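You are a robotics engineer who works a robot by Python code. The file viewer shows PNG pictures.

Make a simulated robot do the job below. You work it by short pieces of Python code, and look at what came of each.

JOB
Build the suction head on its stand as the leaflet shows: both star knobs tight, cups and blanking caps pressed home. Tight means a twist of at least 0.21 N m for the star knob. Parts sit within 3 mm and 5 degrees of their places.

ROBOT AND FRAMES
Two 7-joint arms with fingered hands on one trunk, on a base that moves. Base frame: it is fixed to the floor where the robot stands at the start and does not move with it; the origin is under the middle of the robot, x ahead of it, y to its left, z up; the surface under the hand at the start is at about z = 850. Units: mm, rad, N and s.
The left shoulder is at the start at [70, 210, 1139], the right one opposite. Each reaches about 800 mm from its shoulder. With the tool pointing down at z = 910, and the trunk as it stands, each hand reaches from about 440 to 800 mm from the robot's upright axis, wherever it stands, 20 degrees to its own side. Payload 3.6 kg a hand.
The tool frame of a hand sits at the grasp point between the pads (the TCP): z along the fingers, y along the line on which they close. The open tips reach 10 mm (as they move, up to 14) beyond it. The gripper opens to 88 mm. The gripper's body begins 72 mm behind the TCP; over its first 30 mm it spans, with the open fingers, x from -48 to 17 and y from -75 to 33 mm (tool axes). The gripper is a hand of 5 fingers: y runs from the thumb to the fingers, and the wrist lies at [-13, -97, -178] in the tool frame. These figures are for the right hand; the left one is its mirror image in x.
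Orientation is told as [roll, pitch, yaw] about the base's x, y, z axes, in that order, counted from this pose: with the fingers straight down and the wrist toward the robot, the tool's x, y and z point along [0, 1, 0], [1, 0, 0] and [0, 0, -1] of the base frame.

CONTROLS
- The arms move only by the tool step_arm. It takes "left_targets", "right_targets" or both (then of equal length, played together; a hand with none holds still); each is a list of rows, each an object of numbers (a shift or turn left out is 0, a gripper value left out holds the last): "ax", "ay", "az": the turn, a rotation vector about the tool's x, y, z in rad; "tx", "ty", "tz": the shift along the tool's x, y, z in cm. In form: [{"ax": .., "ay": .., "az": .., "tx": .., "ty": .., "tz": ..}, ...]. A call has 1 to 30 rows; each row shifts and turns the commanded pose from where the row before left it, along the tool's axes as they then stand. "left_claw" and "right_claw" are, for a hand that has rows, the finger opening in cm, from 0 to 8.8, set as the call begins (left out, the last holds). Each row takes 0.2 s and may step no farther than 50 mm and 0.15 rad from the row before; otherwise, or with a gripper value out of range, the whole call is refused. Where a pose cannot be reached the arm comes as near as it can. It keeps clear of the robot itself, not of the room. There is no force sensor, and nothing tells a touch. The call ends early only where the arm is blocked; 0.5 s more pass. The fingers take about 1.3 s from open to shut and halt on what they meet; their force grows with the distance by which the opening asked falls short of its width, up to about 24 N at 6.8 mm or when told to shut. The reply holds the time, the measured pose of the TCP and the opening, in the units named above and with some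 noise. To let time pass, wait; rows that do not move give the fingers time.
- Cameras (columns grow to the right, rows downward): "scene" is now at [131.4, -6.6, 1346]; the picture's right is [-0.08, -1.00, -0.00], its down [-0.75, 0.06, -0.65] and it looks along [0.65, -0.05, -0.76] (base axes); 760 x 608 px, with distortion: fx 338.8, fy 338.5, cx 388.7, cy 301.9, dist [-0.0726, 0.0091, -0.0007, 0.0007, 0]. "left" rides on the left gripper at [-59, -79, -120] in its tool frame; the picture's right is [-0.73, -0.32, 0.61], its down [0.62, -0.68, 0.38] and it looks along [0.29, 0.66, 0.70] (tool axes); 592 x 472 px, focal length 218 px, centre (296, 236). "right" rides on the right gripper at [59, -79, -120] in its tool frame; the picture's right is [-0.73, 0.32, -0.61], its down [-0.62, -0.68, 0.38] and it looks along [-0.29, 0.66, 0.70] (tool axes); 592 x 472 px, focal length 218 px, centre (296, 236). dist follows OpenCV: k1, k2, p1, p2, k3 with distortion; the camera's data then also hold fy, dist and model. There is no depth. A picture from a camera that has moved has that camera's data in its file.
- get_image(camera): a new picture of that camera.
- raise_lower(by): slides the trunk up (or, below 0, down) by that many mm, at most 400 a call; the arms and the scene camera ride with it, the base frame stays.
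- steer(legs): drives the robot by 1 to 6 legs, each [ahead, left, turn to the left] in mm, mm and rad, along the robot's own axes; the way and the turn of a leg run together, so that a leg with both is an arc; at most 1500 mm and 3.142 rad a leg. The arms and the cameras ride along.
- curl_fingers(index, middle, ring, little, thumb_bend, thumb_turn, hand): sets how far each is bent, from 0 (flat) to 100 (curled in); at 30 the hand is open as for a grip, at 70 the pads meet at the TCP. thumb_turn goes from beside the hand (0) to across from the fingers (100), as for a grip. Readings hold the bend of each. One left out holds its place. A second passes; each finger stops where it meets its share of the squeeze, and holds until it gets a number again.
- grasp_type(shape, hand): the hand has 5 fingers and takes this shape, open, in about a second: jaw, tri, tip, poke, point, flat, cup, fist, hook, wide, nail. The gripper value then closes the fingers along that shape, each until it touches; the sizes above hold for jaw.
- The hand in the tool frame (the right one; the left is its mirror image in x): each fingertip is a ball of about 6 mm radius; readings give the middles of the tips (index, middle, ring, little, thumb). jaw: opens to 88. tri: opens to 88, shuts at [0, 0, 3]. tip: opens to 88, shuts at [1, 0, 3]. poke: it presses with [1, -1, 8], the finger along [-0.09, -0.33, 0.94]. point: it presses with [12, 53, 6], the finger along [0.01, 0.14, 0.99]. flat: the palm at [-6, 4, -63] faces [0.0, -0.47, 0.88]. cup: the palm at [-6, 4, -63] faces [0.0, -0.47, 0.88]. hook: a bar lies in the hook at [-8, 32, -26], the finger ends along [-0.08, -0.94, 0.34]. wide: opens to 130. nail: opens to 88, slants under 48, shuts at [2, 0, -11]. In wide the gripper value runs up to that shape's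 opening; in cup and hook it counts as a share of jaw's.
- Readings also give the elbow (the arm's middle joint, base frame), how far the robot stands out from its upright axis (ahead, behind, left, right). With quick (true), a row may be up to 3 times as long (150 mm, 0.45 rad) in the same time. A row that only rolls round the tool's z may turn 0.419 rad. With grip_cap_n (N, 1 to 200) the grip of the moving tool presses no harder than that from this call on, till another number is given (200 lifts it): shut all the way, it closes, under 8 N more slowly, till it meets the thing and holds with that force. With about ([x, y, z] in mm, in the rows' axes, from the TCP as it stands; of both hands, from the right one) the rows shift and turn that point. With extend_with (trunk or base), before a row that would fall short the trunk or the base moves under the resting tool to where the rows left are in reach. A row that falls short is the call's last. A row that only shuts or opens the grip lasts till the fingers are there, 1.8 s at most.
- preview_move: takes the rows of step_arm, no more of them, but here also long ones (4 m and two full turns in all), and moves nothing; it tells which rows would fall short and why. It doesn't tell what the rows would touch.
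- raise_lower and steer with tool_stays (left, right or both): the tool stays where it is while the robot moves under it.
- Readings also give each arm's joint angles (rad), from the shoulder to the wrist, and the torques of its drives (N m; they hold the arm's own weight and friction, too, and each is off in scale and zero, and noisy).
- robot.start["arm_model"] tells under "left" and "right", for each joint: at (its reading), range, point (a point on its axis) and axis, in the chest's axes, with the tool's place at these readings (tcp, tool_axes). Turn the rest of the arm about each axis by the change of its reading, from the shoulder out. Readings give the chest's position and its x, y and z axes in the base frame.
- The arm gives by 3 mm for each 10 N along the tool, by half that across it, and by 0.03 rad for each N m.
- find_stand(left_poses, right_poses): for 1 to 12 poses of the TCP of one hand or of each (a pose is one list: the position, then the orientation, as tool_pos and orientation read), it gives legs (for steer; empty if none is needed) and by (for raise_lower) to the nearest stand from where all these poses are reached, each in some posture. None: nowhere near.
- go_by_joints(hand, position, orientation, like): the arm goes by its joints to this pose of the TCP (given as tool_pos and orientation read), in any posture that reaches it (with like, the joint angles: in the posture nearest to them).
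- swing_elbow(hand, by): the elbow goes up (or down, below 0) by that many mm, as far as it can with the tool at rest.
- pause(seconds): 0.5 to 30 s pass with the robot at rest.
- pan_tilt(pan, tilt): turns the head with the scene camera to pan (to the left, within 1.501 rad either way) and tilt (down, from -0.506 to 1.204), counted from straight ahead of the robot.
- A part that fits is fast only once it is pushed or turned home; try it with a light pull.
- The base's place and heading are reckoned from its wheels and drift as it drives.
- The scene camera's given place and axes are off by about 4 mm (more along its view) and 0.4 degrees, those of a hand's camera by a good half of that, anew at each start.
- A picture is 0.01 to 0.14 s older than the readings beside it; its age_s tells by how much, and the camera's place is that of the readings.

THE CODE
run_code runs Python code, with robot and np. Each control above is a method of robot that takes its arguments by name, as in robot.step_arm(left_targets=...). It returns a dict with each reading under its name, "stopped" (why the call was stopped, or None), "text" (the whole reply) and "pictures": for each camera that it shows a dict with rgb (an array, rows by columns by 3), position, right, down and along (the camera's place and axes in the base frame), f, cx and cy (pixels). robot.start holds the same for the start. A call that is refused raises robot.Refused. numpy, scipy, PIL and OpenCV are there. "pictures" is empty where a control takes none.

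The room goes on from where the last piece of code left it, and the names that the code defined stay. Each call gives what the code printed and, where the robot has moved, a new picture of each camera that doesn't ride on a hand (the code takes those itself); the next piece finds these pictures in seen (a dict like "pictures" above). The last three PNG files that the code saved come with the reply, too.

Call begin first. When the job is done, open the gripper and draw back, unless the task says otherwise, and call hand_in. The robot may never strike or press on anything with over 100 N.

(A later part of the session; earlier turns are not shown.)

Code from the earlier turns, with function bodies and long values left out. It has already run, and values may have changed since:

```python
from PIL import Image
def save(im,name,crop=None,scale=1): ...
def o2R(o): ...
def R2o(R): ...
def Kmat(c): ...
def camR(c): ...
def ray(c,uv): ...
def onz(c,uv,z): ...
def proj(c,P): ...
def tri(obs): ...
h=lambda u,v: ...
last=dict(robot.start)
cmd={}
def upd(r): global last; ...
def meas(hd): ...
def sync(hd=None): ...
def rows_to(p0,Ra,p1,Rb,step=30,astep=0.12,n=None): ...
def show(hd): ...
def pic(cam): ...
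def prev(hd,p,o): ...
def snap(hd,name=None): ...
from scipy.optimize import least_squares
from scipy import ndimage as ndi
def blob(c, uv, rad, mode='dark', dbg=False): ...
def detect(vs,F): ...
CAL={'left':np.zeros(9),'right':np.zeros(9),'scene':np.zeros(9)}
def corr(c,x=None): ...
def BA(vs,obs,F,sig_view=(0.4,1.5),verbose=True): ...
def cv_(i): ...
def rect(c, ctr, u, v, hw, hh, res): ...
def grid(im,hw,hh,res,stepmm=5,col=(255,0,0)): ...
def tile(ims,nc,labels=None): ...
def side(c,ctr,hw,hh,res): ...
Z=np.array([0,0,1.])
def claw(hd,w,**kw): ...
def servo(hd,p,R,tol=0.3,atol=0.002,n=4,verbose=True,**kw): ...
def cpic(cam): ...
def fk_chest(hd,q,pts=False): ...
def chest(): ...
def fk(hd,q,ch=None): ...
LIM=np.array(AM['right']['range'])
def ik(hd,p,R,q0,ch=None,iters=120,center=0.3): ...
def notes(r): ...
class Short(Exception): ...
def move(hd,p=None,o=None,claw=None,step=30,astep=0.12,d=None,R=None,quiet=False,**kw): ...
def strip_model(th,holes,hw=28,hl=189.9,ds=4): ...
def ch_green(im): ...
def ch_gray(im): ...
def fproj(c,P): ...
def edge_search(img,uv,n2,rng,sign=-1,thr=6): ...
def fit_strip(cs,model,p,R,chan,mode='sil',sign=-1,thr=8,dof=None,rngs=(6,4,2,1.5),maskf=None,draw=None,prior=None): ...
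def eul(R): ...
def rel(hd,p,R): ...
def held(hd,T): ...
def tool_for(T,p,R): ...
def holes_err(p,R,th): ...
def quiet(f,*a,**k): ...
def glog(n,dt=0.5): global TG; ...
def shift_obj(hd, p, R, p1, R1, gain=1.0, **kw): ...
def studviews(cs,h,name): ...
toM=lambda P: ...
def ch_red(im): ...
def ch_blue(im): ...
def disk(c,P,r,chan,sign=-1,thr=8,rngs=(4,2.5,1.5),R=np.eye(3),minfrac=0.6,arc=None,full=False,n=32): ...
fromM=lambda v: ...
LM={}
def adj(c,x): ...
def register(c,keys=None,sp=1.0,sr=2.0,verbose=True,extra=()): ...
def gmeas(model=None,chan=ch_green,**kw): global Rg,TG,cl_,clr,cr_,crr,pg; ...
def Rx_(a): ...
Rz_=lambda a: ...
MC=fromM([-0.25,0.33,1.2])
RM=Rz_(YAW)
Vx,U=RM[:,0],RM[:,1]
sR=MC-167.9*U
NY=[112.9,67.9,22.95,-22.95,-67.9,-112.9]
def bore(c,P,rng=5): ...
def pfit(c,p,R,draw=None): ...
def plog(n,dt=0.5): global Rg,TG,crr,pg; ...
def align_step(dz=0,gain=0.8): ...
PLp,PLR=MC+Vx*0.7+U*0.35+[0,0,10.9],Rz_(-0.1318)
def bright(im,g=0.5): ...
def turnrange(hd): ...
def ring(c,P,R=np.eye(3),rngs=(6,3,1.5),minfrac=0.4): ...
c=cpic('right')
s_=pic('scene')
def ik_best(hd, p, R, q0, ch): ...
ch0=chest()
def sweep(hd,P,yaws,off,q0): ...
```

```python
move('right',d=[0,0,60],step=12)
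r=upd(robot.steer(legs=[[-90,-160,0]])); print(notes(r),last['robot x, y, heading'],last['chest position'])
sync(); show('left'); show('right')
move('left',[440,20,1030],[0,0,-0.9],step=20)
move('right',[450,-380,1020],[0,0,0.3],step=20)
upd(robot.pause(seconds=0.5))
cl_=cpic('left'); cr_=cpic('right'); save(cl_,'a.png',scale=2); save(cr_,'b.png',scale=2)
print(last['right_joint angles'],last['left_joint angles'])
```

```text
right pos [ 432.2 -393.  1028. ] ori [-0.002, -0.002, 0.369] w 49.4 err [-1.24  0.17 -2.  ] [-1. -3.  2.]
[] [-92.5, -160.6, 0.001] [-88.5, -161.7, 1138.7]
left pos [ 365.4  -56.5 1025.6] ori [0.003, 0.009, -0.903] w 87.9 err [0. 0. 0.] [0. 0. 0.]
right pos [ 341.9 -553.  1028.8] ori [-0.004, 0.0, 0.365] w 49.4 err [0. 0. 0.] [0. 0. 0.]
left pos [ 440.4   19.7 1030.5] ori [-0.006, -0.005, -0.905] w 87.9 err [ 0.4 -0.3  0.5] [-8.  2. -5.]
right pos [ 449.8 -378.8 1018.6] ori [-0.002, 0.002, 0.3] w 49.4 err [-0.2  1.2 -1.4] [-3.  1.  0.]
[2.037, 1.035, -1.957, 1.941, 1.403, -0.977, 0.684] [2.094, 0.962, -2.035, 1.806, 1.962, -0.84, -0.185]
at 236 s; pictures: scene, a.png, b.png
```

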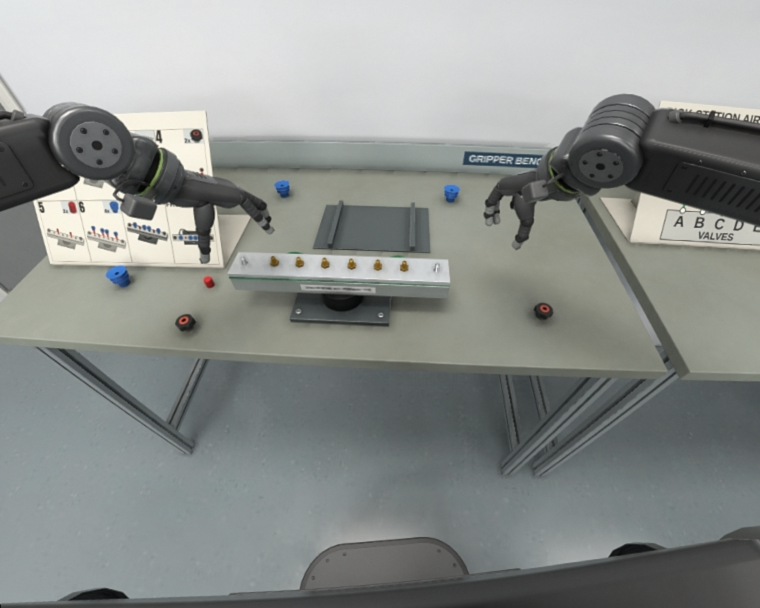

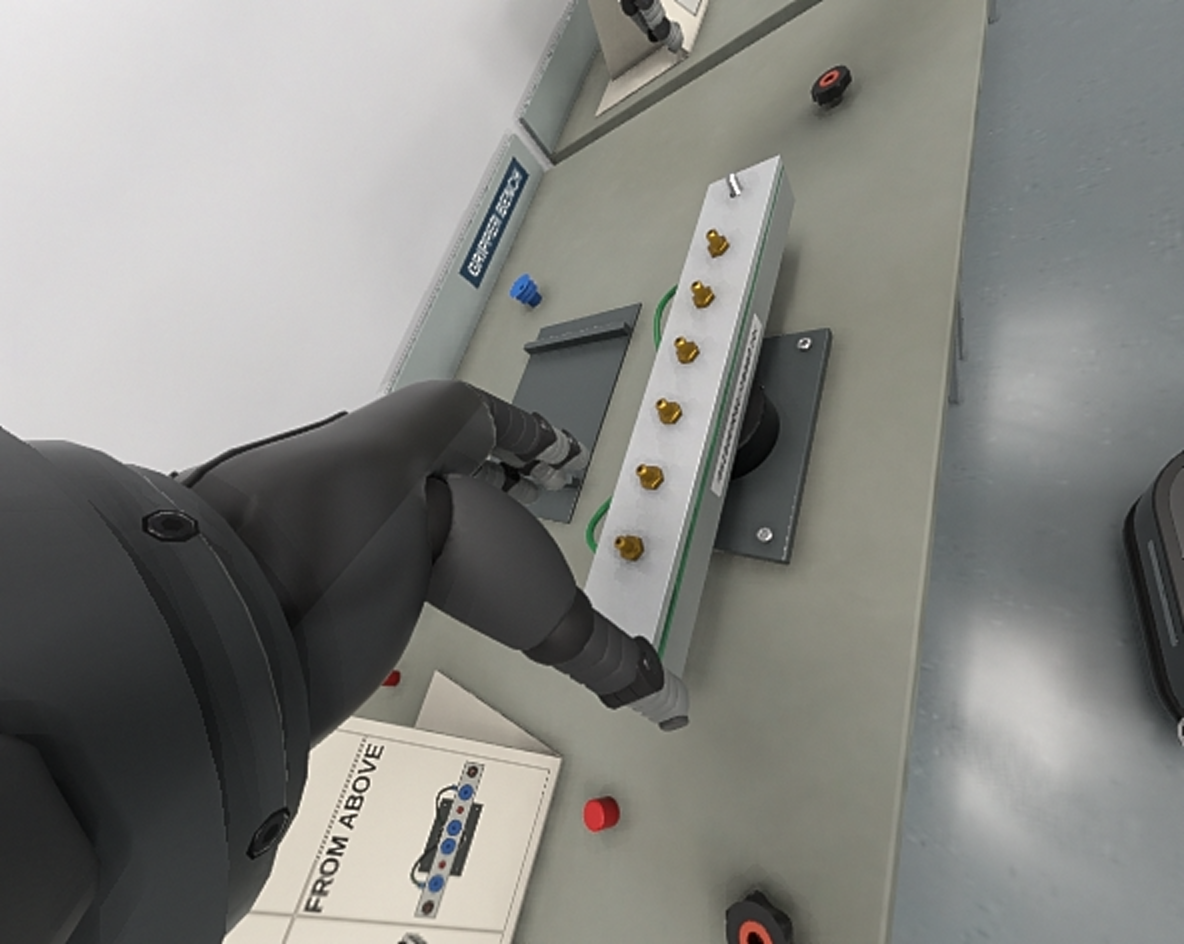

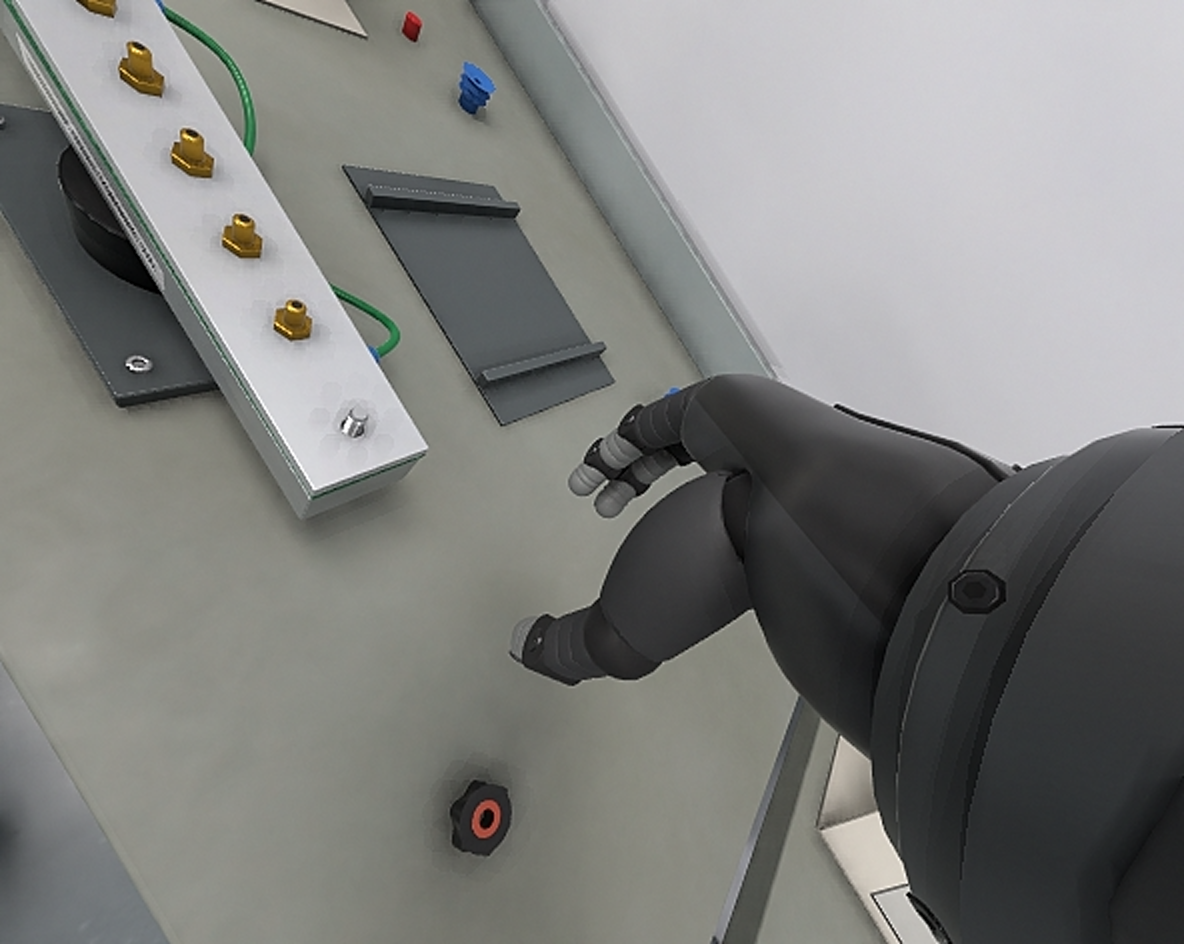

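```python
PLTOP=strip_model(8,[])
FREE=list(range(6))   # nipples that are still bare
def reg2(c,sp=1.0,sr=2.0,rngs=(4,2,1.5),verbose=True,x0=None,draw=None):
    x=np.zeros(6) if x0 is None else np.array(x0,float); img=ch_gray(c['rgb'])
    Pw=PLTOP['P']@PLR.T+PLp; Nw=PLTOP['N']@PLR.T; Tw=np.cross(Z,Nw)
    for rng in rngs:
        cc=adj(c,x); front=((Pw-cc['position'])@cc['along'])>20
        uv=fproj(cc,Pw); t2=fproj(cc,Pw+Tw*0.1)-uv; t2/=np.linalg.norm(t2,axis=1)[:,None]
        n2=np.stack([t2[:,1],-t2[:,0]],1); n2*=np.sign(((fproj(cc,Pw+Nw*0.1)-uv)*n2).sum(1))[:,None]
        off,ok,b=edge_search(img,uv,n2,min(rng,2.5),-1,8); ok&=front
        q=(uv+off[:,None]*n2)[ok]; nn=n2[ok]; PP_=Pw[ok]
        o=[]
        for k,v in LM.items():
            d=disk(cc,*v,rngs=(rng,2,1.5))
            if d is not None: o.append((k,v[0],d,0.25))
        for i in FREE:
            P=PLp+PLR@[0,NY[i],16.7]; d=bore(cc,P,rng)
            if d is not None: o.append(('n%d'%i,P,d,0.35))
        P=np.array([a[1] for a in o]).reshape(-1,3); u=np.array([a[2] for a in o]).reshape(-1,2); w=np.array([a[3] for a in o])[:,None]
        we=0.6 if rng<=2.5 else 3.0
        f=lambda x:np.concatenate([((fproj(adj(c,x),PP_)-q)*nn).sum(1)/we,((fproj(adj(c,x),P)-u)/w).ravel() if len(P) else [],x[:3]/sp,x[3:]/sr])
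        x=least_squares(f,x,loss='cauchy',f_scale=1.0 if rng<=2.5 else 5).x
    cc=adj(c,x); cc['dx']=x; re=((fproj(cc,PP_)-q)*nn).sum(1)
    if verbose: print(' reg',c['cam'],'edges',len(q),np.median(np.abs(re)).round(2),[a[0] for a in o],np.linalg.norm(fproj(cc,P)-u,axis=1).round(1) if len(P) else '',x)
    return cc
a=reg2(cl_,sp=6,sr=4,rngs=(8,4,2,1.5)); b=reg2(cr_,sp=6,sr=4,rngs=(8,4,2,1.5))
def world_shift(c,cc):
    dR=camR(c)@camR(cc).T; return dR,(lambda P:c['position']+dR@(np.array(P)-cc['position']))
for c,cc in ((cl_,a),(cr_,b)):
    dR,f=world_shift(c,cc); print(eul(dR),f(MC)-MC,f(sR)-sR)
```

```text
reg left edges 198 0.13 ['sFL', 'sFR', 'n0', 'n1', 'n2', 'n3', 'n4', 'n5'] [0.  0.3 0.3 0.3 0.4 0.5 0.2 0.5] [ 0.16 -1.07  1.32 -1.54  0.53 -0.68]
 reg right edges 154 0.07 ['sFR', 'n2', 'n3', 'n4', 'n5'] [0.1 0.9 0.1 0.2 0.3] [-0.54 -0.59  1.1   0.37 -0.54 -1.23]
[-0.8 -1.  -1.2] [-0.13  0.73 -1.05] [-0.33  0.76 -0.95]
[ 0.4 -0.3 -1.3] [ 0.91  0.53 -0.97] [ 0.69  0.56 -1.04]
at 236 s; pictures: none, as the robot has not moved
```

```python
kR=onz(cr_,h(486,818),872.8); d=ring(cr_,kR); kR=d[1]; print(kR,d[2:])
X,e=tri([(cr_,d[0]),(cl_,ring(cl_,kR)[0])]); print(X,e)
move('right',[kR[0],kR[1],1000],step=20)
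move('right',[kR[0],kR[1],945],step=10)
upd(robot.pause(seconds=0.5))
c=cpic('right'); d=ring(c,kR); kR=d[1]; print(kR,d[2:],last['right_joint angles'],last['chest position'])
def lobes(c,P,verbose=True):
    # phase of the six lobes from the outline on the side away from the camera
    img=ch_gray(c['rgb']); a=np.arange(0,360,4)*np.pi/180; rr=np.arange(12,19,0.1)
    Pw=np.array(P)+[0,0,-1.8]+rr[None,:,None]*np.stack([np.cos(a),np.sin(a),0*a],1)[:,None,:]
    uv=fproj(c,Pw.reshape(-1,3)); pr=ndi.map_coordinates(img,[uv[:,1],uv[:,0]],order=1).reshape(len(a),-1)
    g=ndi.gaussian_filter1d(pr,4,axis=1,order=1); r=rr[g.argmax(1)]; ok=g.max(1)>1.5
    A=np.stack([np.ones_like(a),np.cos(a),np.sin(a),np.cos(2*a),np.sin(2*a),np.cos(6*a),np.sin(6*a)],1)
    v=(np.array(P)-c['position'])[:2]; v/=np.linalg.norm(v); ok&=(np.cos(a)*v[0]+np.sin(a)*v[1])>-0.3
    x=np.linalg.lstsq(np.vstack([A[ok],np.eye(7)[1:5]*1.0]),np.concatenate([r[ok],np.zeros(4)]),rcond=None)[0]
    ph=np.arctan2(x[6],x[5])/6
    if verbose: print(' lobes at deg',round(np.degrees(ph),1),'amp',round(np.hypot(x[5],x[6]),2),'n',ok.sum())
    return ph
ph=lobes(c,kR)
Image.fromarray(grid(bright(rect(c,kR,[0,-1,0],[1,0,0],25,25,0.1)),25,25,0.1)).save('a.png')
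```

```text
[ 408.21 -481.81  872.8 ] (np.float64(8.077555259254671), np.float64(1.0))
[ 407.97 -482.02  872.35] [0.4, 0.2]
right pos [ 409.1 -482.6 1000.2] ori [0.001, -0.001, 0.299] w 49.4 err [ 0.89 -0.79  0.2 ] [ 1. -1. -1.]
right pos [ 407.8 -482.6  944.4] ori [-0.001, 0.001, 0.299] w 49.4 err [-0.41 -0.79 -0.6 ] [-1.  1. -1.]
[ 407.6  -481.11  872.8 ] (np.float64(8.056422106907833), np.float64(1.0)) [1.899, 1.381, -1.984, 2.009, 1.337, -0.857, 0.421] [-88.2, -160.1, 1139.0]
 lobes at deg -3.4 amp 0.46 n 54
at 240 s; pictures: scene, a.png
```

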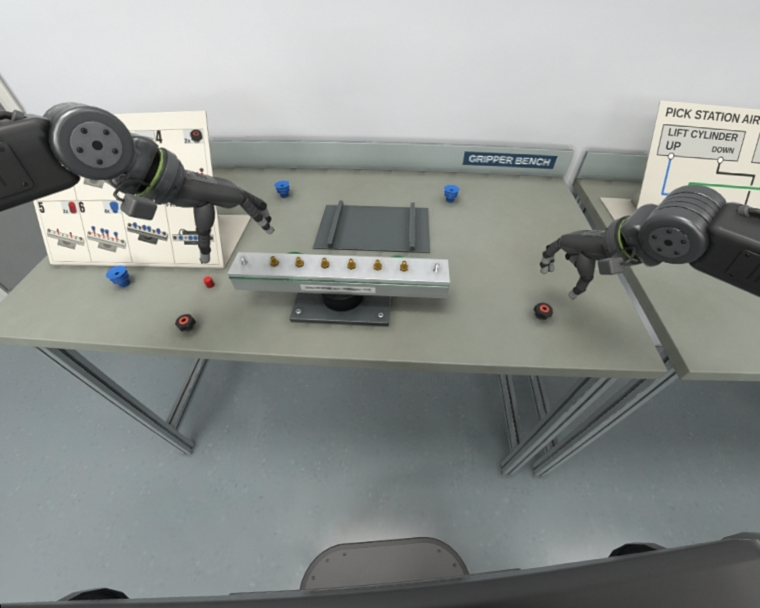

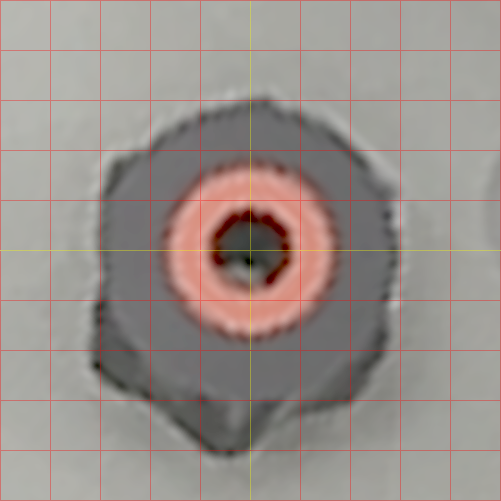

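```python
def ring(c,P,R=np.eye(3),rngs=(6,3,1.5),minfrac=0.4):
    return disk(c,P,8.05,ch_red,-1,15,rngs=rngs,R=R,full=True,minfrac=minfrac)
def st(hd): print('  q',last[hd+'_joint angles'],'chest z',last['chest position'][2],'turn',turnrange(hd))
move('right',o=[0,0,-0.583],astep=0.06); st('right')
move('right',d=[0,0,-40],step=5); st('right')
c=cpic('right'); d=ring(c,kR); pt,Rt=meas('right'); e=d[1]-pt; print(d[1],'knob - tcp',e)
save(c,'a.png',scale=2)
```

```text
right pos [ 408.1 -482.7  944.2] ori [0.001, 0.003, -0.579] w 49.4 err [-0.11 -0.89 -0.8 ] [2. 2. 4.]
  q [1.871, 1.194, -1.988, 2.11, 0.939, -1.372, 1.597] chest z 1143.4 turn [0.698, -2.443]
right pos [ 407.  -482.8  904.6] ori [0.001, 0.003, -0.579] w 49.4 err [-1.21 -0.99 -0.4 ] [2. 2. 4.]
  q [1.775, 1.178, -2.012, 2.093, 0.845, -1.312, 1.662] chest z 1143.4 turn [0.873, -2.618]
[ 407.38 -481.78  872.8 ] knob - tcp [  0.38   1.02 -31.8 ]
at 246 s; pictures: scene, a.png
```

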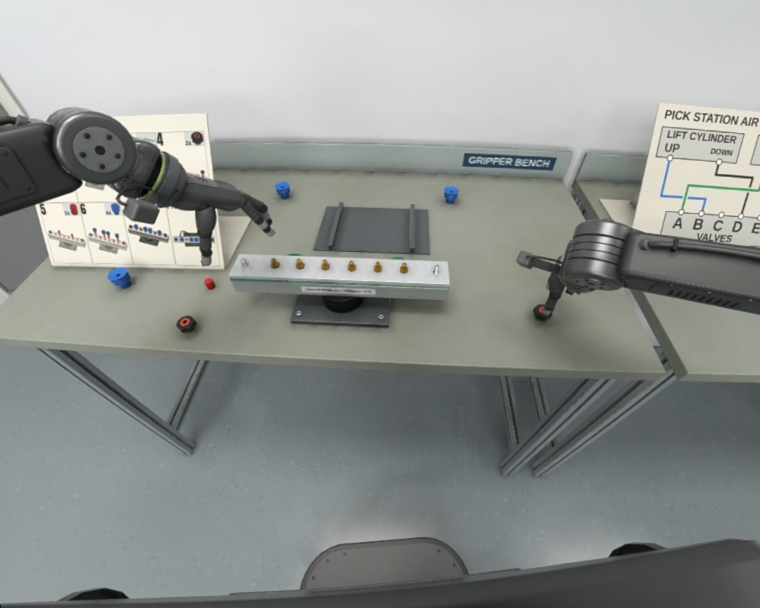

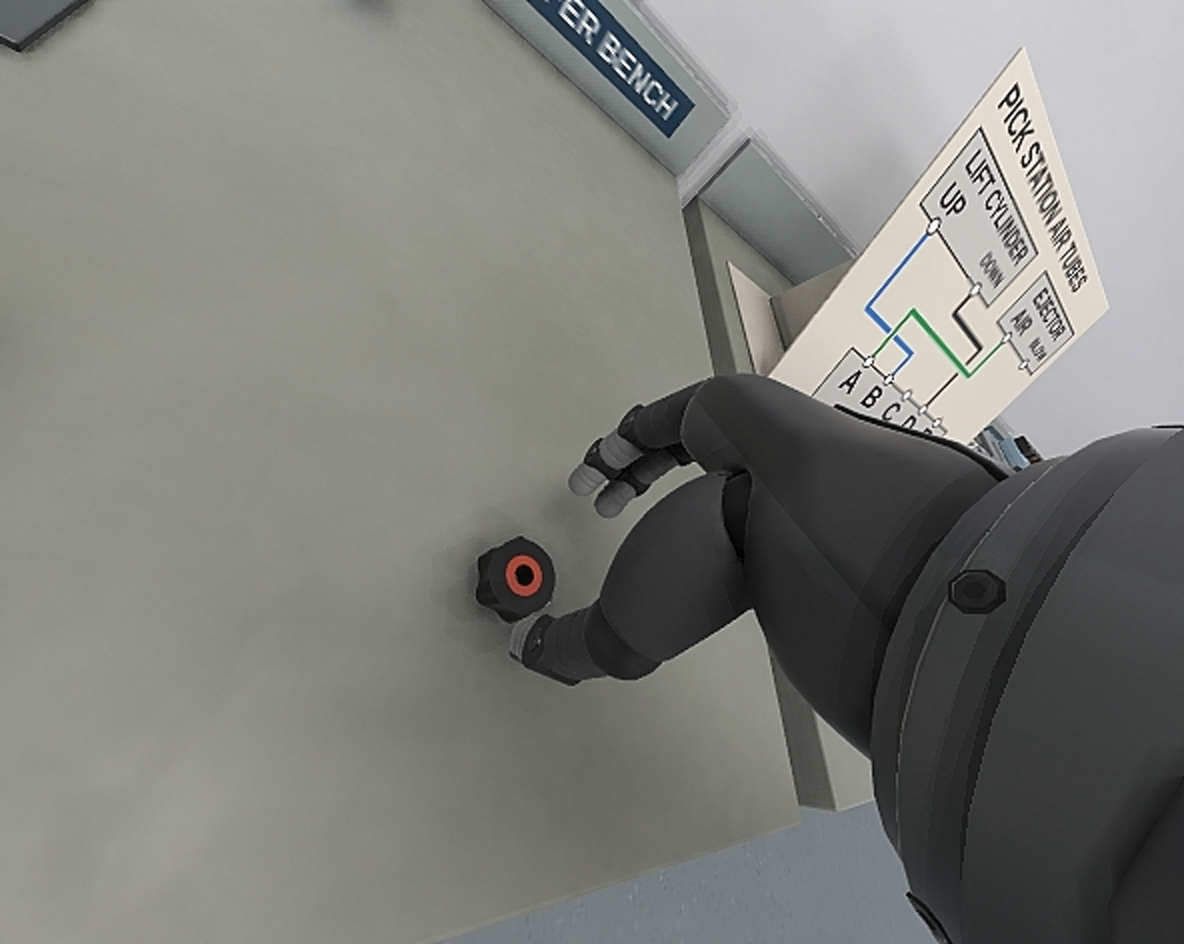

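```python
move('right',d=[e[0],e[1],e[2]-3.5],step=4)
c=cpic('right'); d=ring(c,kR); pt,Rt=meas('right'); print(d and (Rt.T@(d[1]-pt),d[2:]))
claw('right',0,grip_cap_n=12); upd(robot.pause(seconds=1.0))
print(last['right_width'],last['right_fingertips'])
c=cpic('right'); d=ring(c,kR); pt,Rt=meas('right'); print(d and (Rt.T@(d[1]-pt),d[2:])); zk=(Rt.T@(kR-pt))[2]
move('right',d=[0,0,30],step=5); upd(robot.pause(seconds=0.5))
c=cpic('right'); pt,Rt=meas('right'); d=ring(c,pt+Rt@[0,0,zk]); print(d and (Rt.T@(d[1]-pt),d[2:]))
save(c,'a.png',(220,200,370,350),6)
```

```text
right pos [ 407.3 -482.6  869.5] ori [0.001, 0.003, -0.579] w 49.4 err [-1.29 -1.81 -0.2 ] [2. 2. 4.]
(array([ 1.82,  0.43, -3.3 ]), (np.float64(8.128548920209441), np.float64(1.0)))
25.7 [[7.3, 18.4, 3.2], [-7.1, 18.1, 3.2], [-20.3, -4.8, -55.0], [-30.9, -4.8, -58.6], [1.5, -20.0, 2.0]]
(array([ 1.2 ,  0.65, -3.2 ]), (np.float64(8.045430940537072), np.float64(1.0)))
right pos [ 407.8 -481.9  899. ] ori [0.001, 0.003, -0.579] w 25.0 err [-0.79 -1.11 -0.7 ] [2. 2. 4.]
(array([ 0.59,  0.52, -3.2 ]), (np.float64(8.086567936452191), np.float64(1.0)))
at 253 s; pictures: scene, a.png
```

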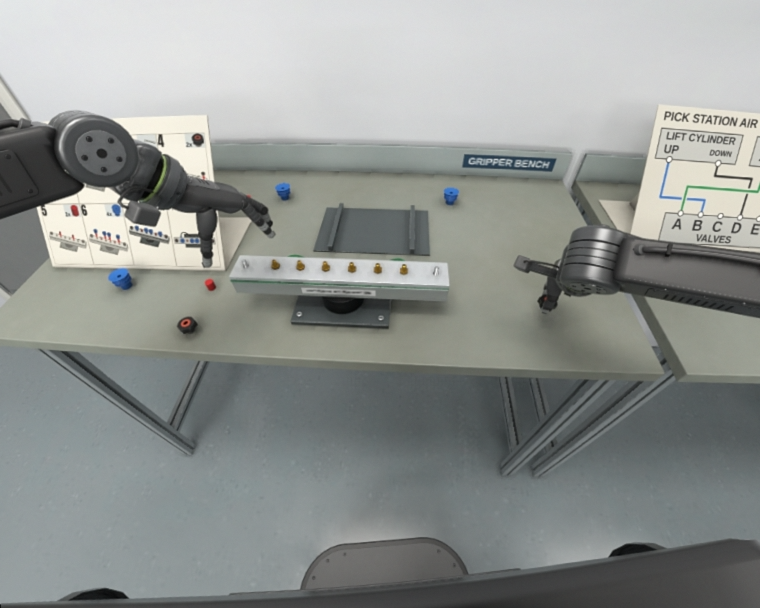

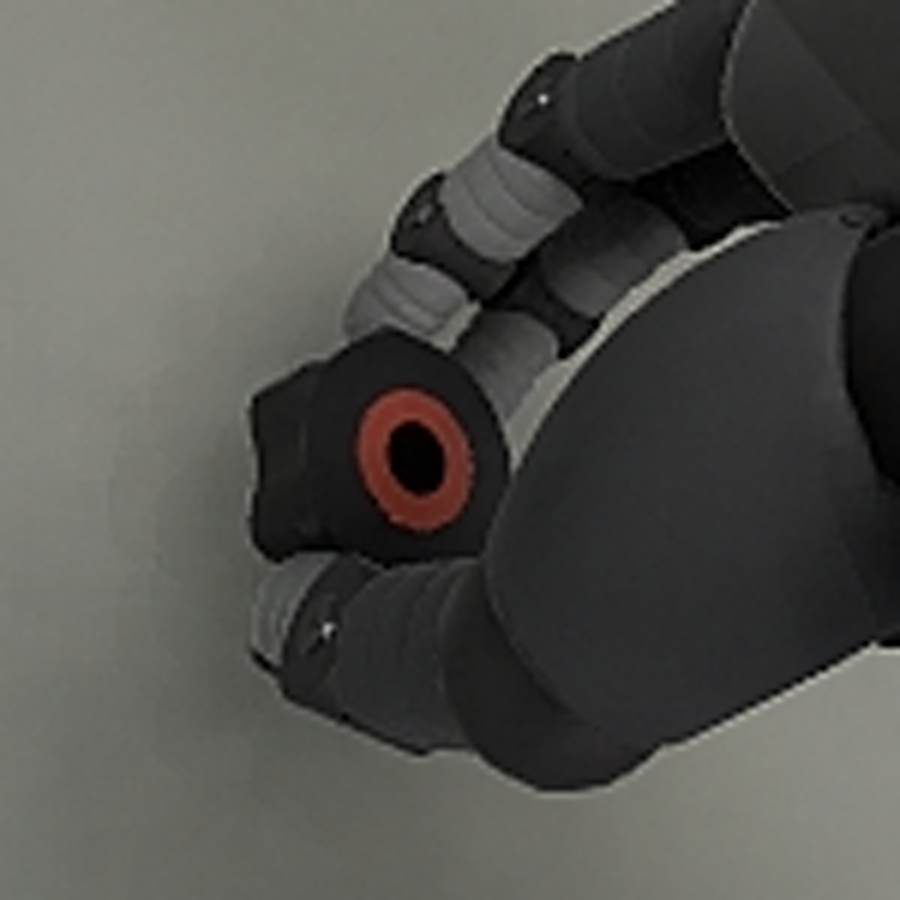

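```python
TK=np.array([0.6,0.5,-3.2])
move('right',d=[0,0,115],step=12)
move('right',[sR[0],sR[1]-20,1015],[0,0,0.5],step=15,astep=0.08); st('right')
move('right',[sR[0],sR[1],1010],[0,0,1.5],step=15,astep=0.08); st('right')
move('right',d=[0,0,-20],step=5)
move('left',[385,-110,985],[0,0,-0.9],step=15); st('left')
upd(robot.pause(seconds=0.5))
crr=reg2(cpic('right'),sp=1.5); clr=reg2(cpic('left'),sp=1.5)
save(crr,'a.png',scale=2); save(clr,'b.png',scale=2)
```

```text
right pos [ 408.4 -481.5 1015.2] ori [0.001, 0.003, -0.579] w 24.9 err [-0.19 -0.71  0.5 ] [2. 2. 4.]
right pos [ 453.7 -303.1 1014.9] ori [-0.005, -0.002, 0.506] w 25.0 err [-0.35 -0.39 -0.1 ] [-3. -4.  6.]
  q [2.04, 0.852, -1.99, 1.902, 1.477, -0.862, 0.618] chest z 1138.0 turn [1.92, -1.396]
right pos [ 454.8 -282.6 1009.6] ori [0.005, 0.002, 1.504] w 25.3 err [ 0.75  0.11 -0.4 ] [-2.  5.  4.]
  q [1.751, 0.738, -1.686, 1.484, 2.18, -1.14, -0.866] chest z 1138.3 turn [2.967, -0.524]
right pos [ 455.  -283.3  989.6] ori [0.005, 0.002, 1.504] w 25.3 err [ 0.95 -0.59 -0.4 ] [-2.  5.  4.]
left pos [ 385.4 -109.   985.7] ori [-0.001, -0.002, -0.903] w 87.9 err [0.4 1.  0.7] [-2. -0. -3.]
  q [2.107, 0.675, -2.129, 2.049, 1.541, -0.611, 0.508] chest z 1140.4 turn [1.571, -2.443]
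 reg right edges 173 0.12 ['sFL', 'sFR', 'n0', 'n1', 'n2', 'n3', 'n4'] [0.1 0.1 0.5 0.7 0.9 0.2 0.4] [-0.5  -1.09  1.22  0.49  0.45 -0.02]
 reg left edges 162 0.11 ['sFL', 'sFR', 'n0', 'n1', 'n5'] [0.1 0.1 0.1 0.3 0.5] [ 0.56 -0.52  0.82 -1.18  2.8  -0.01]
at 266 s; pictures: scene, a.png, b.png
```

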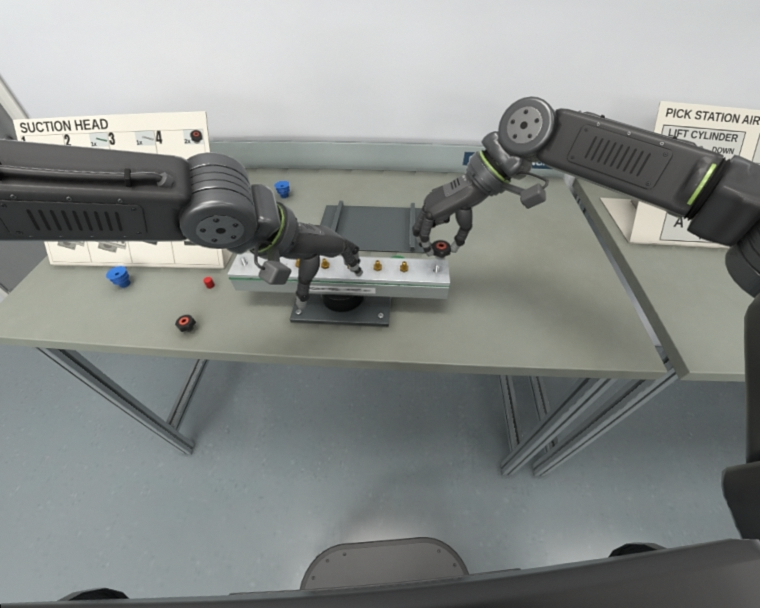

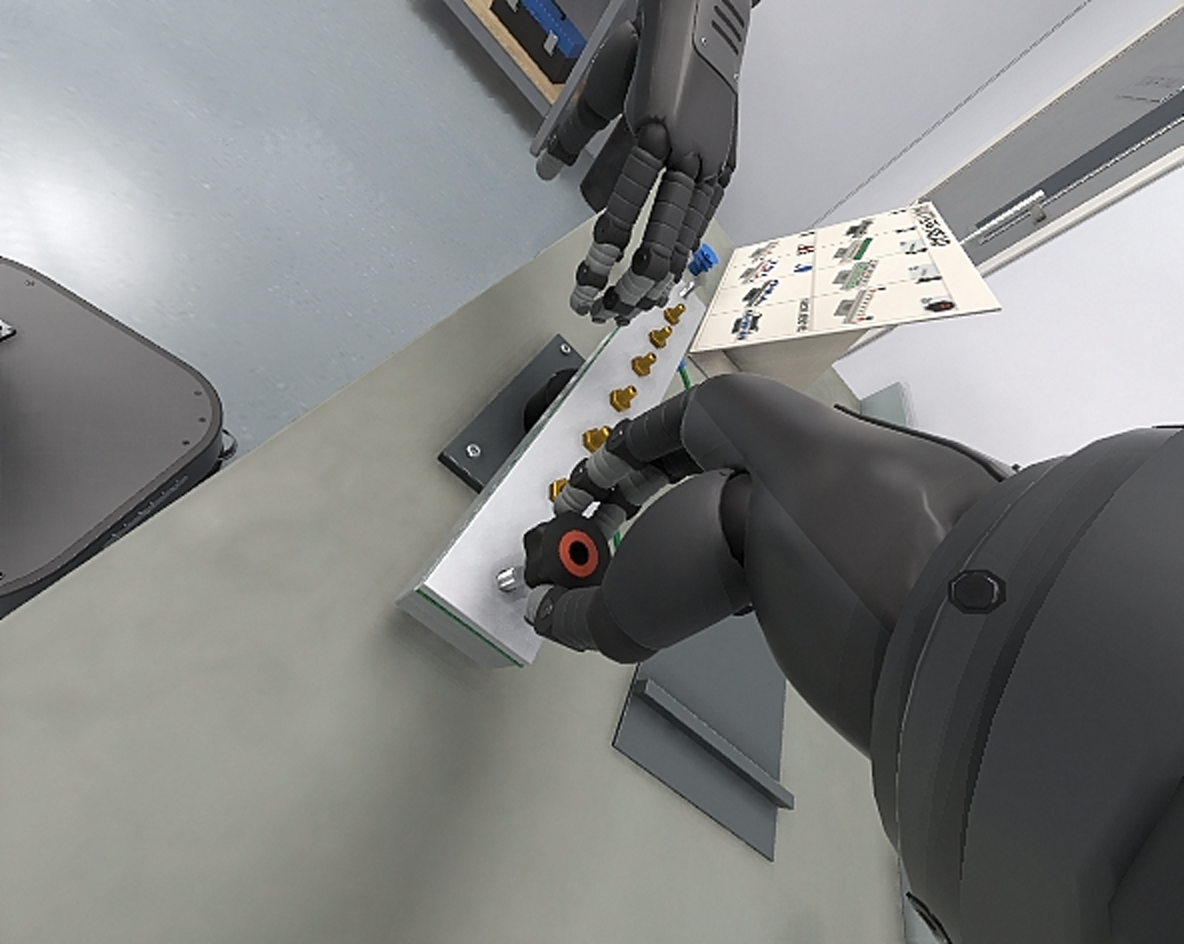

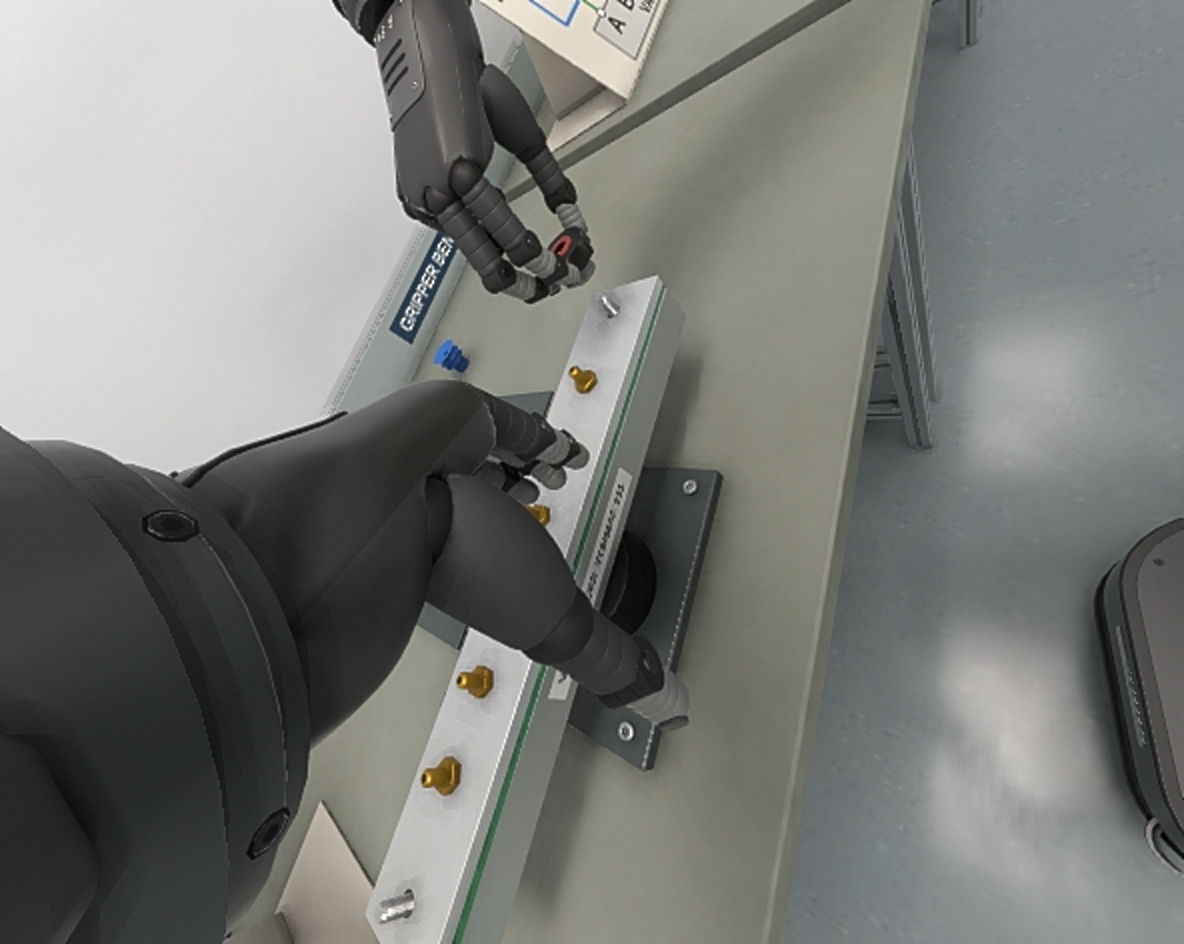

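```python
sc=cpic('scene'); scr=reg2(sc,sp=5,sr=8,rngs=(6,4,2,1.5))
CAL['scene'][:3]=camR(sc).T@scr['dx'][:3]; CAL['scene'][3:6]=scr['dx'][3:]
def kmeas(hd='right',S=None,cams=('right','left','scene'),name=None):
    global TK,cc_
    S=sR if S is None else S
    cc_={k:reg2(cpic(k),sp=1.5,verbose=False) for k in cams}
    pt,Rt=meas(hd); P=pt+Rt@TK+cc_[hd]['dx'][:3]; o=[]
    for k,c in cc_.items():
        d=ring(c,P,rngs=(4,2,1.5))
        if d is not None: o.append((c,d[0])); print('  ',k,((d[1]-S)@RM),round(d[2],2),round(d[3],2))
    X=None
    if len(o)>1: X,e=tri(o); print('  tri',(X-S)@RM,e,'in tool',Rt.T@(X-pt-cc_[hd]['dx'][:3]))
    if name:
        ims=[grid(bright(side(c,S+[0,0,40],30,35,0.15)[0],0.6),30,35,0.15) for c in cc_.values()]
        Image.fromarray(tile(ims,3,list(cc_))).save(name)
    return X
X=kmeas(name='a.png')
```

```text
reg scene edges 174 0.11 ['sFL', 'sFR', 'kL', 'n2', 'n4', 'n5'] [0.1 0.3 0.3 0.2 0.2 0.6] [ 3.87 -3.7  -3.03 -6.04  2.56  0.51]
   right [ 0.62 -2.3  66.26] 7.97 1.0
   left [ 1.51  0.21 66.26] 9.94 0.5
   scene [ 0.   -1.9  66.26] 8.29 0.84
  tri [ 1.77 -1.44 65.18] [0.9, 1.0, 0.5] in tool [-2.43 -0.29 -2.14]
at 266 s; pictures: a.png
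```

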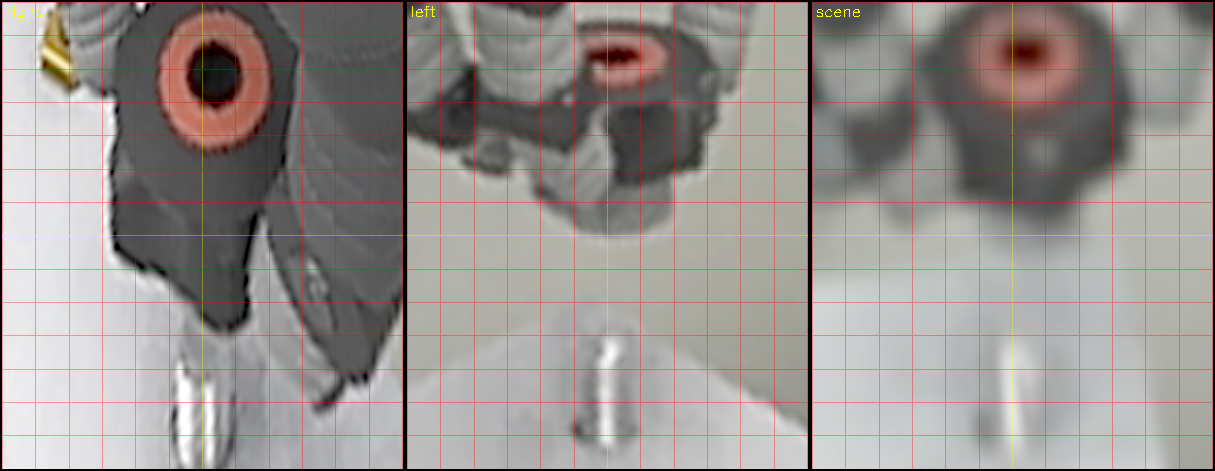

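```python
move('right',d=-0.5*Vx+2.1*U+[0,0,-15.3],step=3); upd(robot.pause(seconds=0.5))
X=kmeas(name='a.png')
```

```text
right pos [ 452.3 -279.9  974.6] ori [0.003, 0.001, 1.504] w 24.3 err [-1.52  0.67 -0.1 ] [-1.  3.  4.]
   right [ 0.42  1.75 48.83] 8.11 1.0
   left [-1.18  0.06 48.83] 6.25 0.53
   scene [ 1.49  0.25 48.83] 8.55 1.0
  tri [-0.59  0.52 49.83] [0.9, 1.0, 0.4] in tool [-1.66 -1.01 -4.21]
at 268 s; pictures: scene, a.png
```

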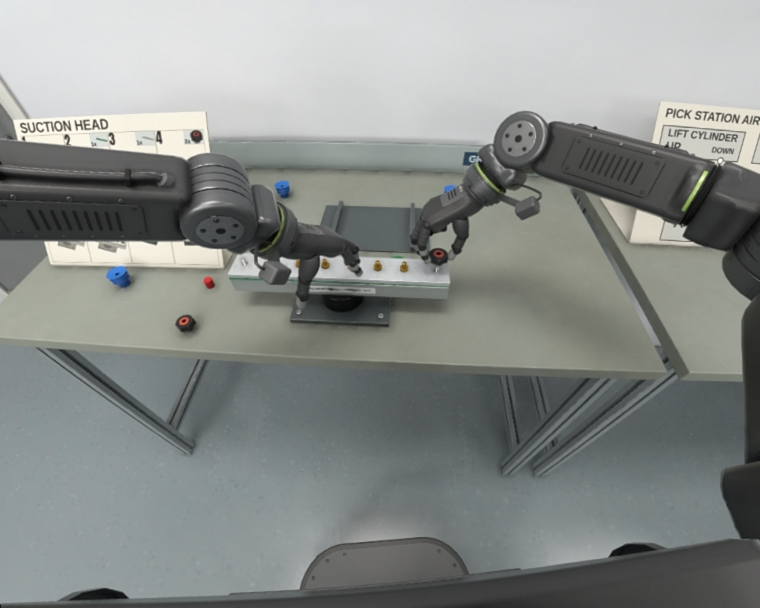

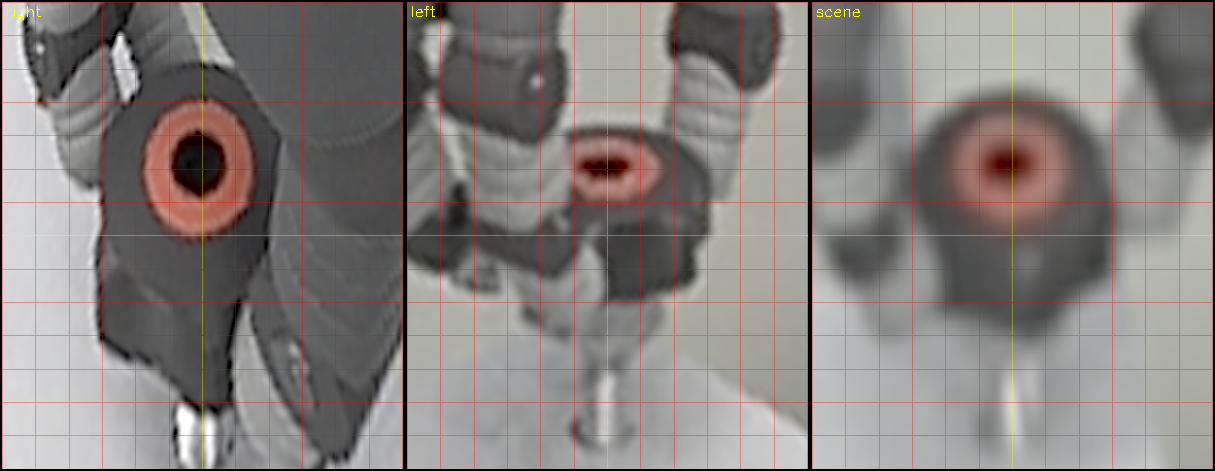

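```python
def kmeas(hd='right',S=None,cams=('right','left','scene'),name=None,P0=None,zc=35):
    global TK,cc_
    S=sR if S is None else S
    cc_={k:reg2(cpic(k),sp=1.5,verbose=False) for k in cams}
    pt,Rt=meas(hd); P=pt+Rt@TK+cc_[hd]['dx'][:3] if P0 is None else P0; o=[]
    for k,c in cc_.items():
        d=ring(c,P,rngs=(5,2,1.5))
        if d is not None and d[3]>0.7 and abs(d[2]-8.1)<0.7: o.append((c,d[0]))
    X=None
    if len(o)>1: X,e=tri(o); print('  knob',(X-S)@RM,[a[0]['cam'] for a in o],e,'in tool',Rt.T@(X-pt-cc_[hd]['dx'][:3]))
    else: print('  ring seen by',[a[0]['cam'] for a in o])
    if name:
        ims=[grid(bright(side(c,S+[0,0,zc],30,35,0.15)[0],0.6),30,35,0.15) for c in cc_.values()]
        Image.fromarray(tile(ims,3,list(cc_))).save(name)
    return X
move('right',d=0.3*Vx-0.6*U+[0,0,-1],step=1); X=kmeas()
move('right',d=[0,0,-5],step=1); X=kmeas(name='a.png'); print(last['right_fingertips'],last['right_joint torques'])
```

```text
right pos [ 452.8 -281.7  974.2] ori [0.005, 0.002, 1.504] w 24.3 err [-1.24 -0.5   0.5 ] [-2.  5.  4.]
  knob [-0.37 -0.39 49.65] ['right', 'scene'] [0.1, 0.1] in tool [-1.45 -1.15 -3.15]
right pos [ 453.2 -281.9  968.6] ori [0.005, 0.002, 1.504] w 24.3 err [-0.84 -0.7  -0.1 ] [-2.  5.  4.]
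  knob [-0.59  0.02 44.72] ['right', 'scene'] [0.1, 0.0] in tool [-1.17 -0.43 -4.08]
[[8.1, 17.0, 4.0], [-7.1, 18.1, 3.2], [-21.1, -4.1, -55.3], [-30.9, -4.8, -58.6], [1.0, -20.5, 2.3]] [14.47, 0.78, 6.61, -0.41, 0.28, 0.42, -0.02]
at 270 s; pictures: scene, a.png
```

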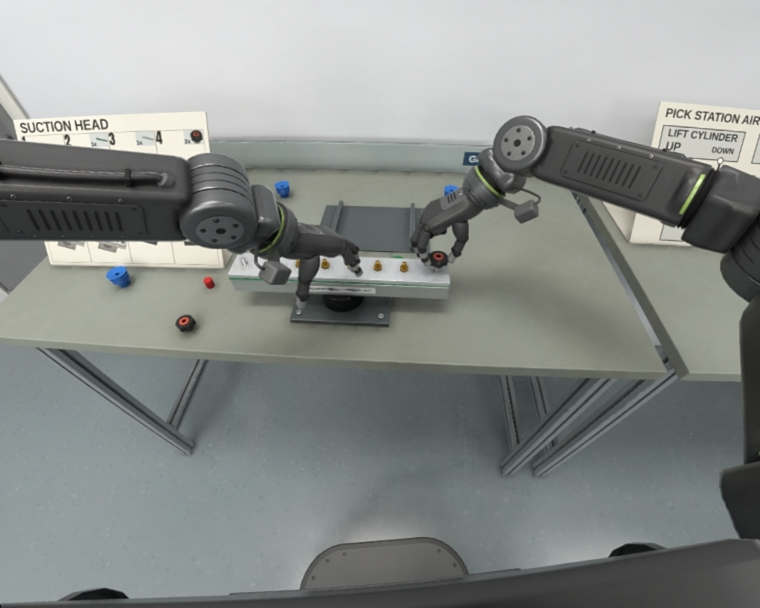

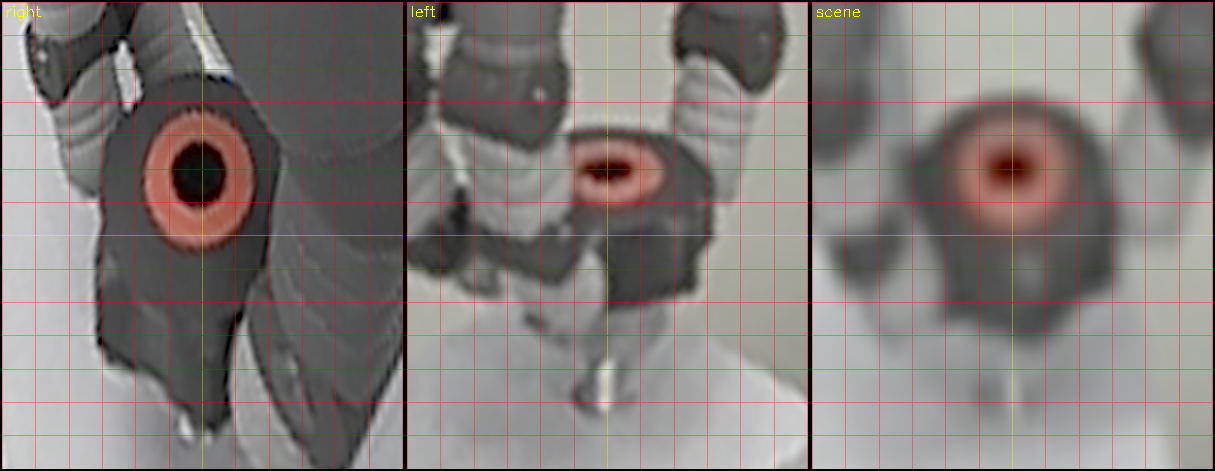

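```python
zp=X[2]
for i in range(4):
    move('right',d=0.15*Vx+[0,0,-2.5],step=1); X=kmeas(name='a.png',zc=30); print(last['right_fingertips'][::4],last['right_joint torques'])
    if X is None or zp-X[2]<1.2: break
    zp=X[2]
```

```text
right pos [ 454.7 -281.1  965.8] ori [0.005, 0.002, 1.504] w 24.2 err [ 0.51  0.12 -0.4 ] [-2.  5.  4.]
  knob [-0.03 -0.25 41.99] ['right', 'left', 'scene'] [0.2, 0.1, 0.0] in tool [ 0.81 -1.36 -4.6 ]
[[6.5, 16.7, 4.6], [1.0, -20.5, 2.3]] [14.5, -0.2, 6.53, -1.01, 0.29, 0.43, -0.1]
right pos [ 452.5 -281.7  964.7] ori [0.005, 0.002, 1.504] w 24.2 err [-1.84 -0.46  1.  ] [-2.  5.  4.]
  knob [-0.37 -0.4  40.37] ['right', 'scene'] [0.1, 0.0] in tool [-1.21 -0.18 -5.49]
[[6.5, 16.7, 4.6], [1.0, -20.5, 2.3]] [14.34, 0.73, 6.49, -0.37, 0.31, 0.39, 0.01]
right pos [ 454.3 -281.4  962.1] ori [0.005, 0.002, 1.504] w 24.3 err [-0.19 -0.14  0.9 ] [-2.  5.  4.]
  knob [ 0.05 -0.01 38.14] ['right', 'scene'] [0.1, 0.0] in tool [-0.18 -1.49 -4.83]
[[6.5, 16.7, 4.6], [1.0, -20.5, 2.3]] [13.96, 0.92, 6.43, -0.76, 0.14, 0.35, -0.09]
right pos [ 454.2 -281.3  961.6] ori [0.003, 0.001, 1.504] w 24.4 err [-0.44 -0.02  2.9 ] [-1.  3.  4.]
  knob [-0.02 -0.06 38.27] ['right', 'scene'] [0.1, 0.0] in tool [ 0.44 -0.18 -5.4 ]
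[[6.5, 16.7, 4.6], [1.0, -20.5, 2.3]] [12.32, 0.01, 5.16, -0.94, -0.11, 0.19, -0.13]
at 274 s; pictures: scene, a.png
```

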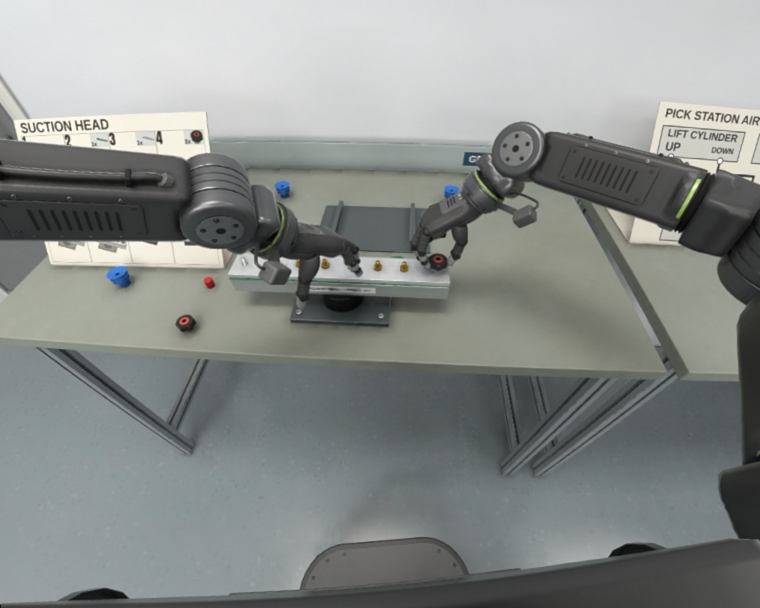

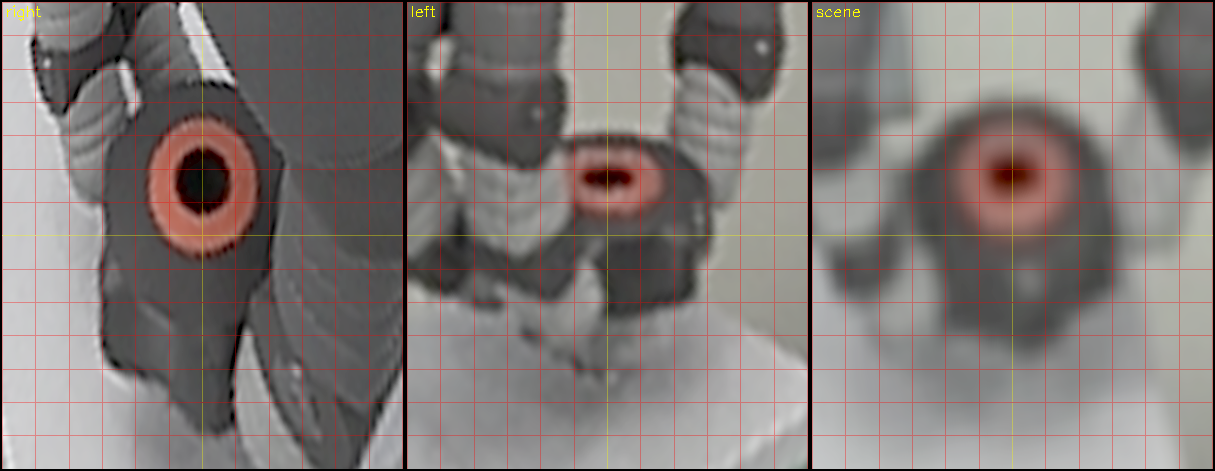

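```python
move('left',d=[0,0,45],step=15); move('left',[430,60,1030],[0,0,-0.9],step=20)
def yaw_of(hd): return R2o(cmd[hd][1])[2]
def turn(hd,dy,dz=0,astep=0.07,to=None,**kw):
    return move(hd,p=to,d=[0,0,dz],R=Rz_(dy)@cmd[hd][1],astep=astep,**kw)
for i in range(3):
    turn('right',-2.094/3,dz=0.0); st('right'); X=kmeas(name='a.png',zc=30); print('  ',last['right_width'],last['right_joint torques'])
```

```text
left pos [ 384.7 -108.9 1030.9] ori [-0.001, -0.004, -0.905] w 87.9 err [-0.3  1.1  0.9] [-4. -2. -5.]
left pos [ 430.7   63.2 1031. ] ori [-0.001, -0.004, -0.905] w 87.9 err [0.7 3.2 1. ] [-4. -2. -5.]
right pos [ 453.6 -281.1  961.1] ori [0.001, -0.004, 0.803] w 25.5 err [-1.04  0.18  2.4 ] [ 4. -2.  1.]
  q [1.904, 0.806, -2.012, 1.822, 1.613, -0.686, 0.216] chest z 1140.7 turn [2.269, -1.222]
  knob [-0.09  0.12 38.32] ['right', 'left', 'scene'] [0.1, 0.1, 0.1] in tool [-2.2   0.15 -5.42]
   25.5 [11.98, -1.47, 4.88, -0.95, -0.08, 0.29, -0.03]
right pos [ 455.1 -280.6  961. ] ori [0.007, -0.003, 0.108] w 25.3 err [0.46 0.68 2.3 ] [ 7. -2.  4.]
  q [1.984, 0.695, -2.08, 1.962, 1.108, -0.988, 1.354] chest z 1140.0 turn [1.571, -1.92]
  knob [ 0.04 -0.15 37.83] ['right', 'left'] [0.3, 0.1] in tool [-1.65  0.08 -3.66]
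   25.3 [11.06, -1.28, 5.3, -1.39, -0.12, 0.18, 0.0]
right pos [ 455.3 -280.6  961. ] ori [0.004, -0.002, -0.586] w 24.8 err [0.66 0.68 2.3 ] [ 2. -4.  8.]
  q [2.075, 0.422, -2.194, 1.857, 1.285, -1.311, 2.033] chest z 1139.4 turn [0.873, -2.793]
  ring seen by ['right']
   24.8 [12.55, -0.78, 5.04, -0.99, 0.29, 0.25, -0.04]
at 285 s; pictures: scene, a.png
```

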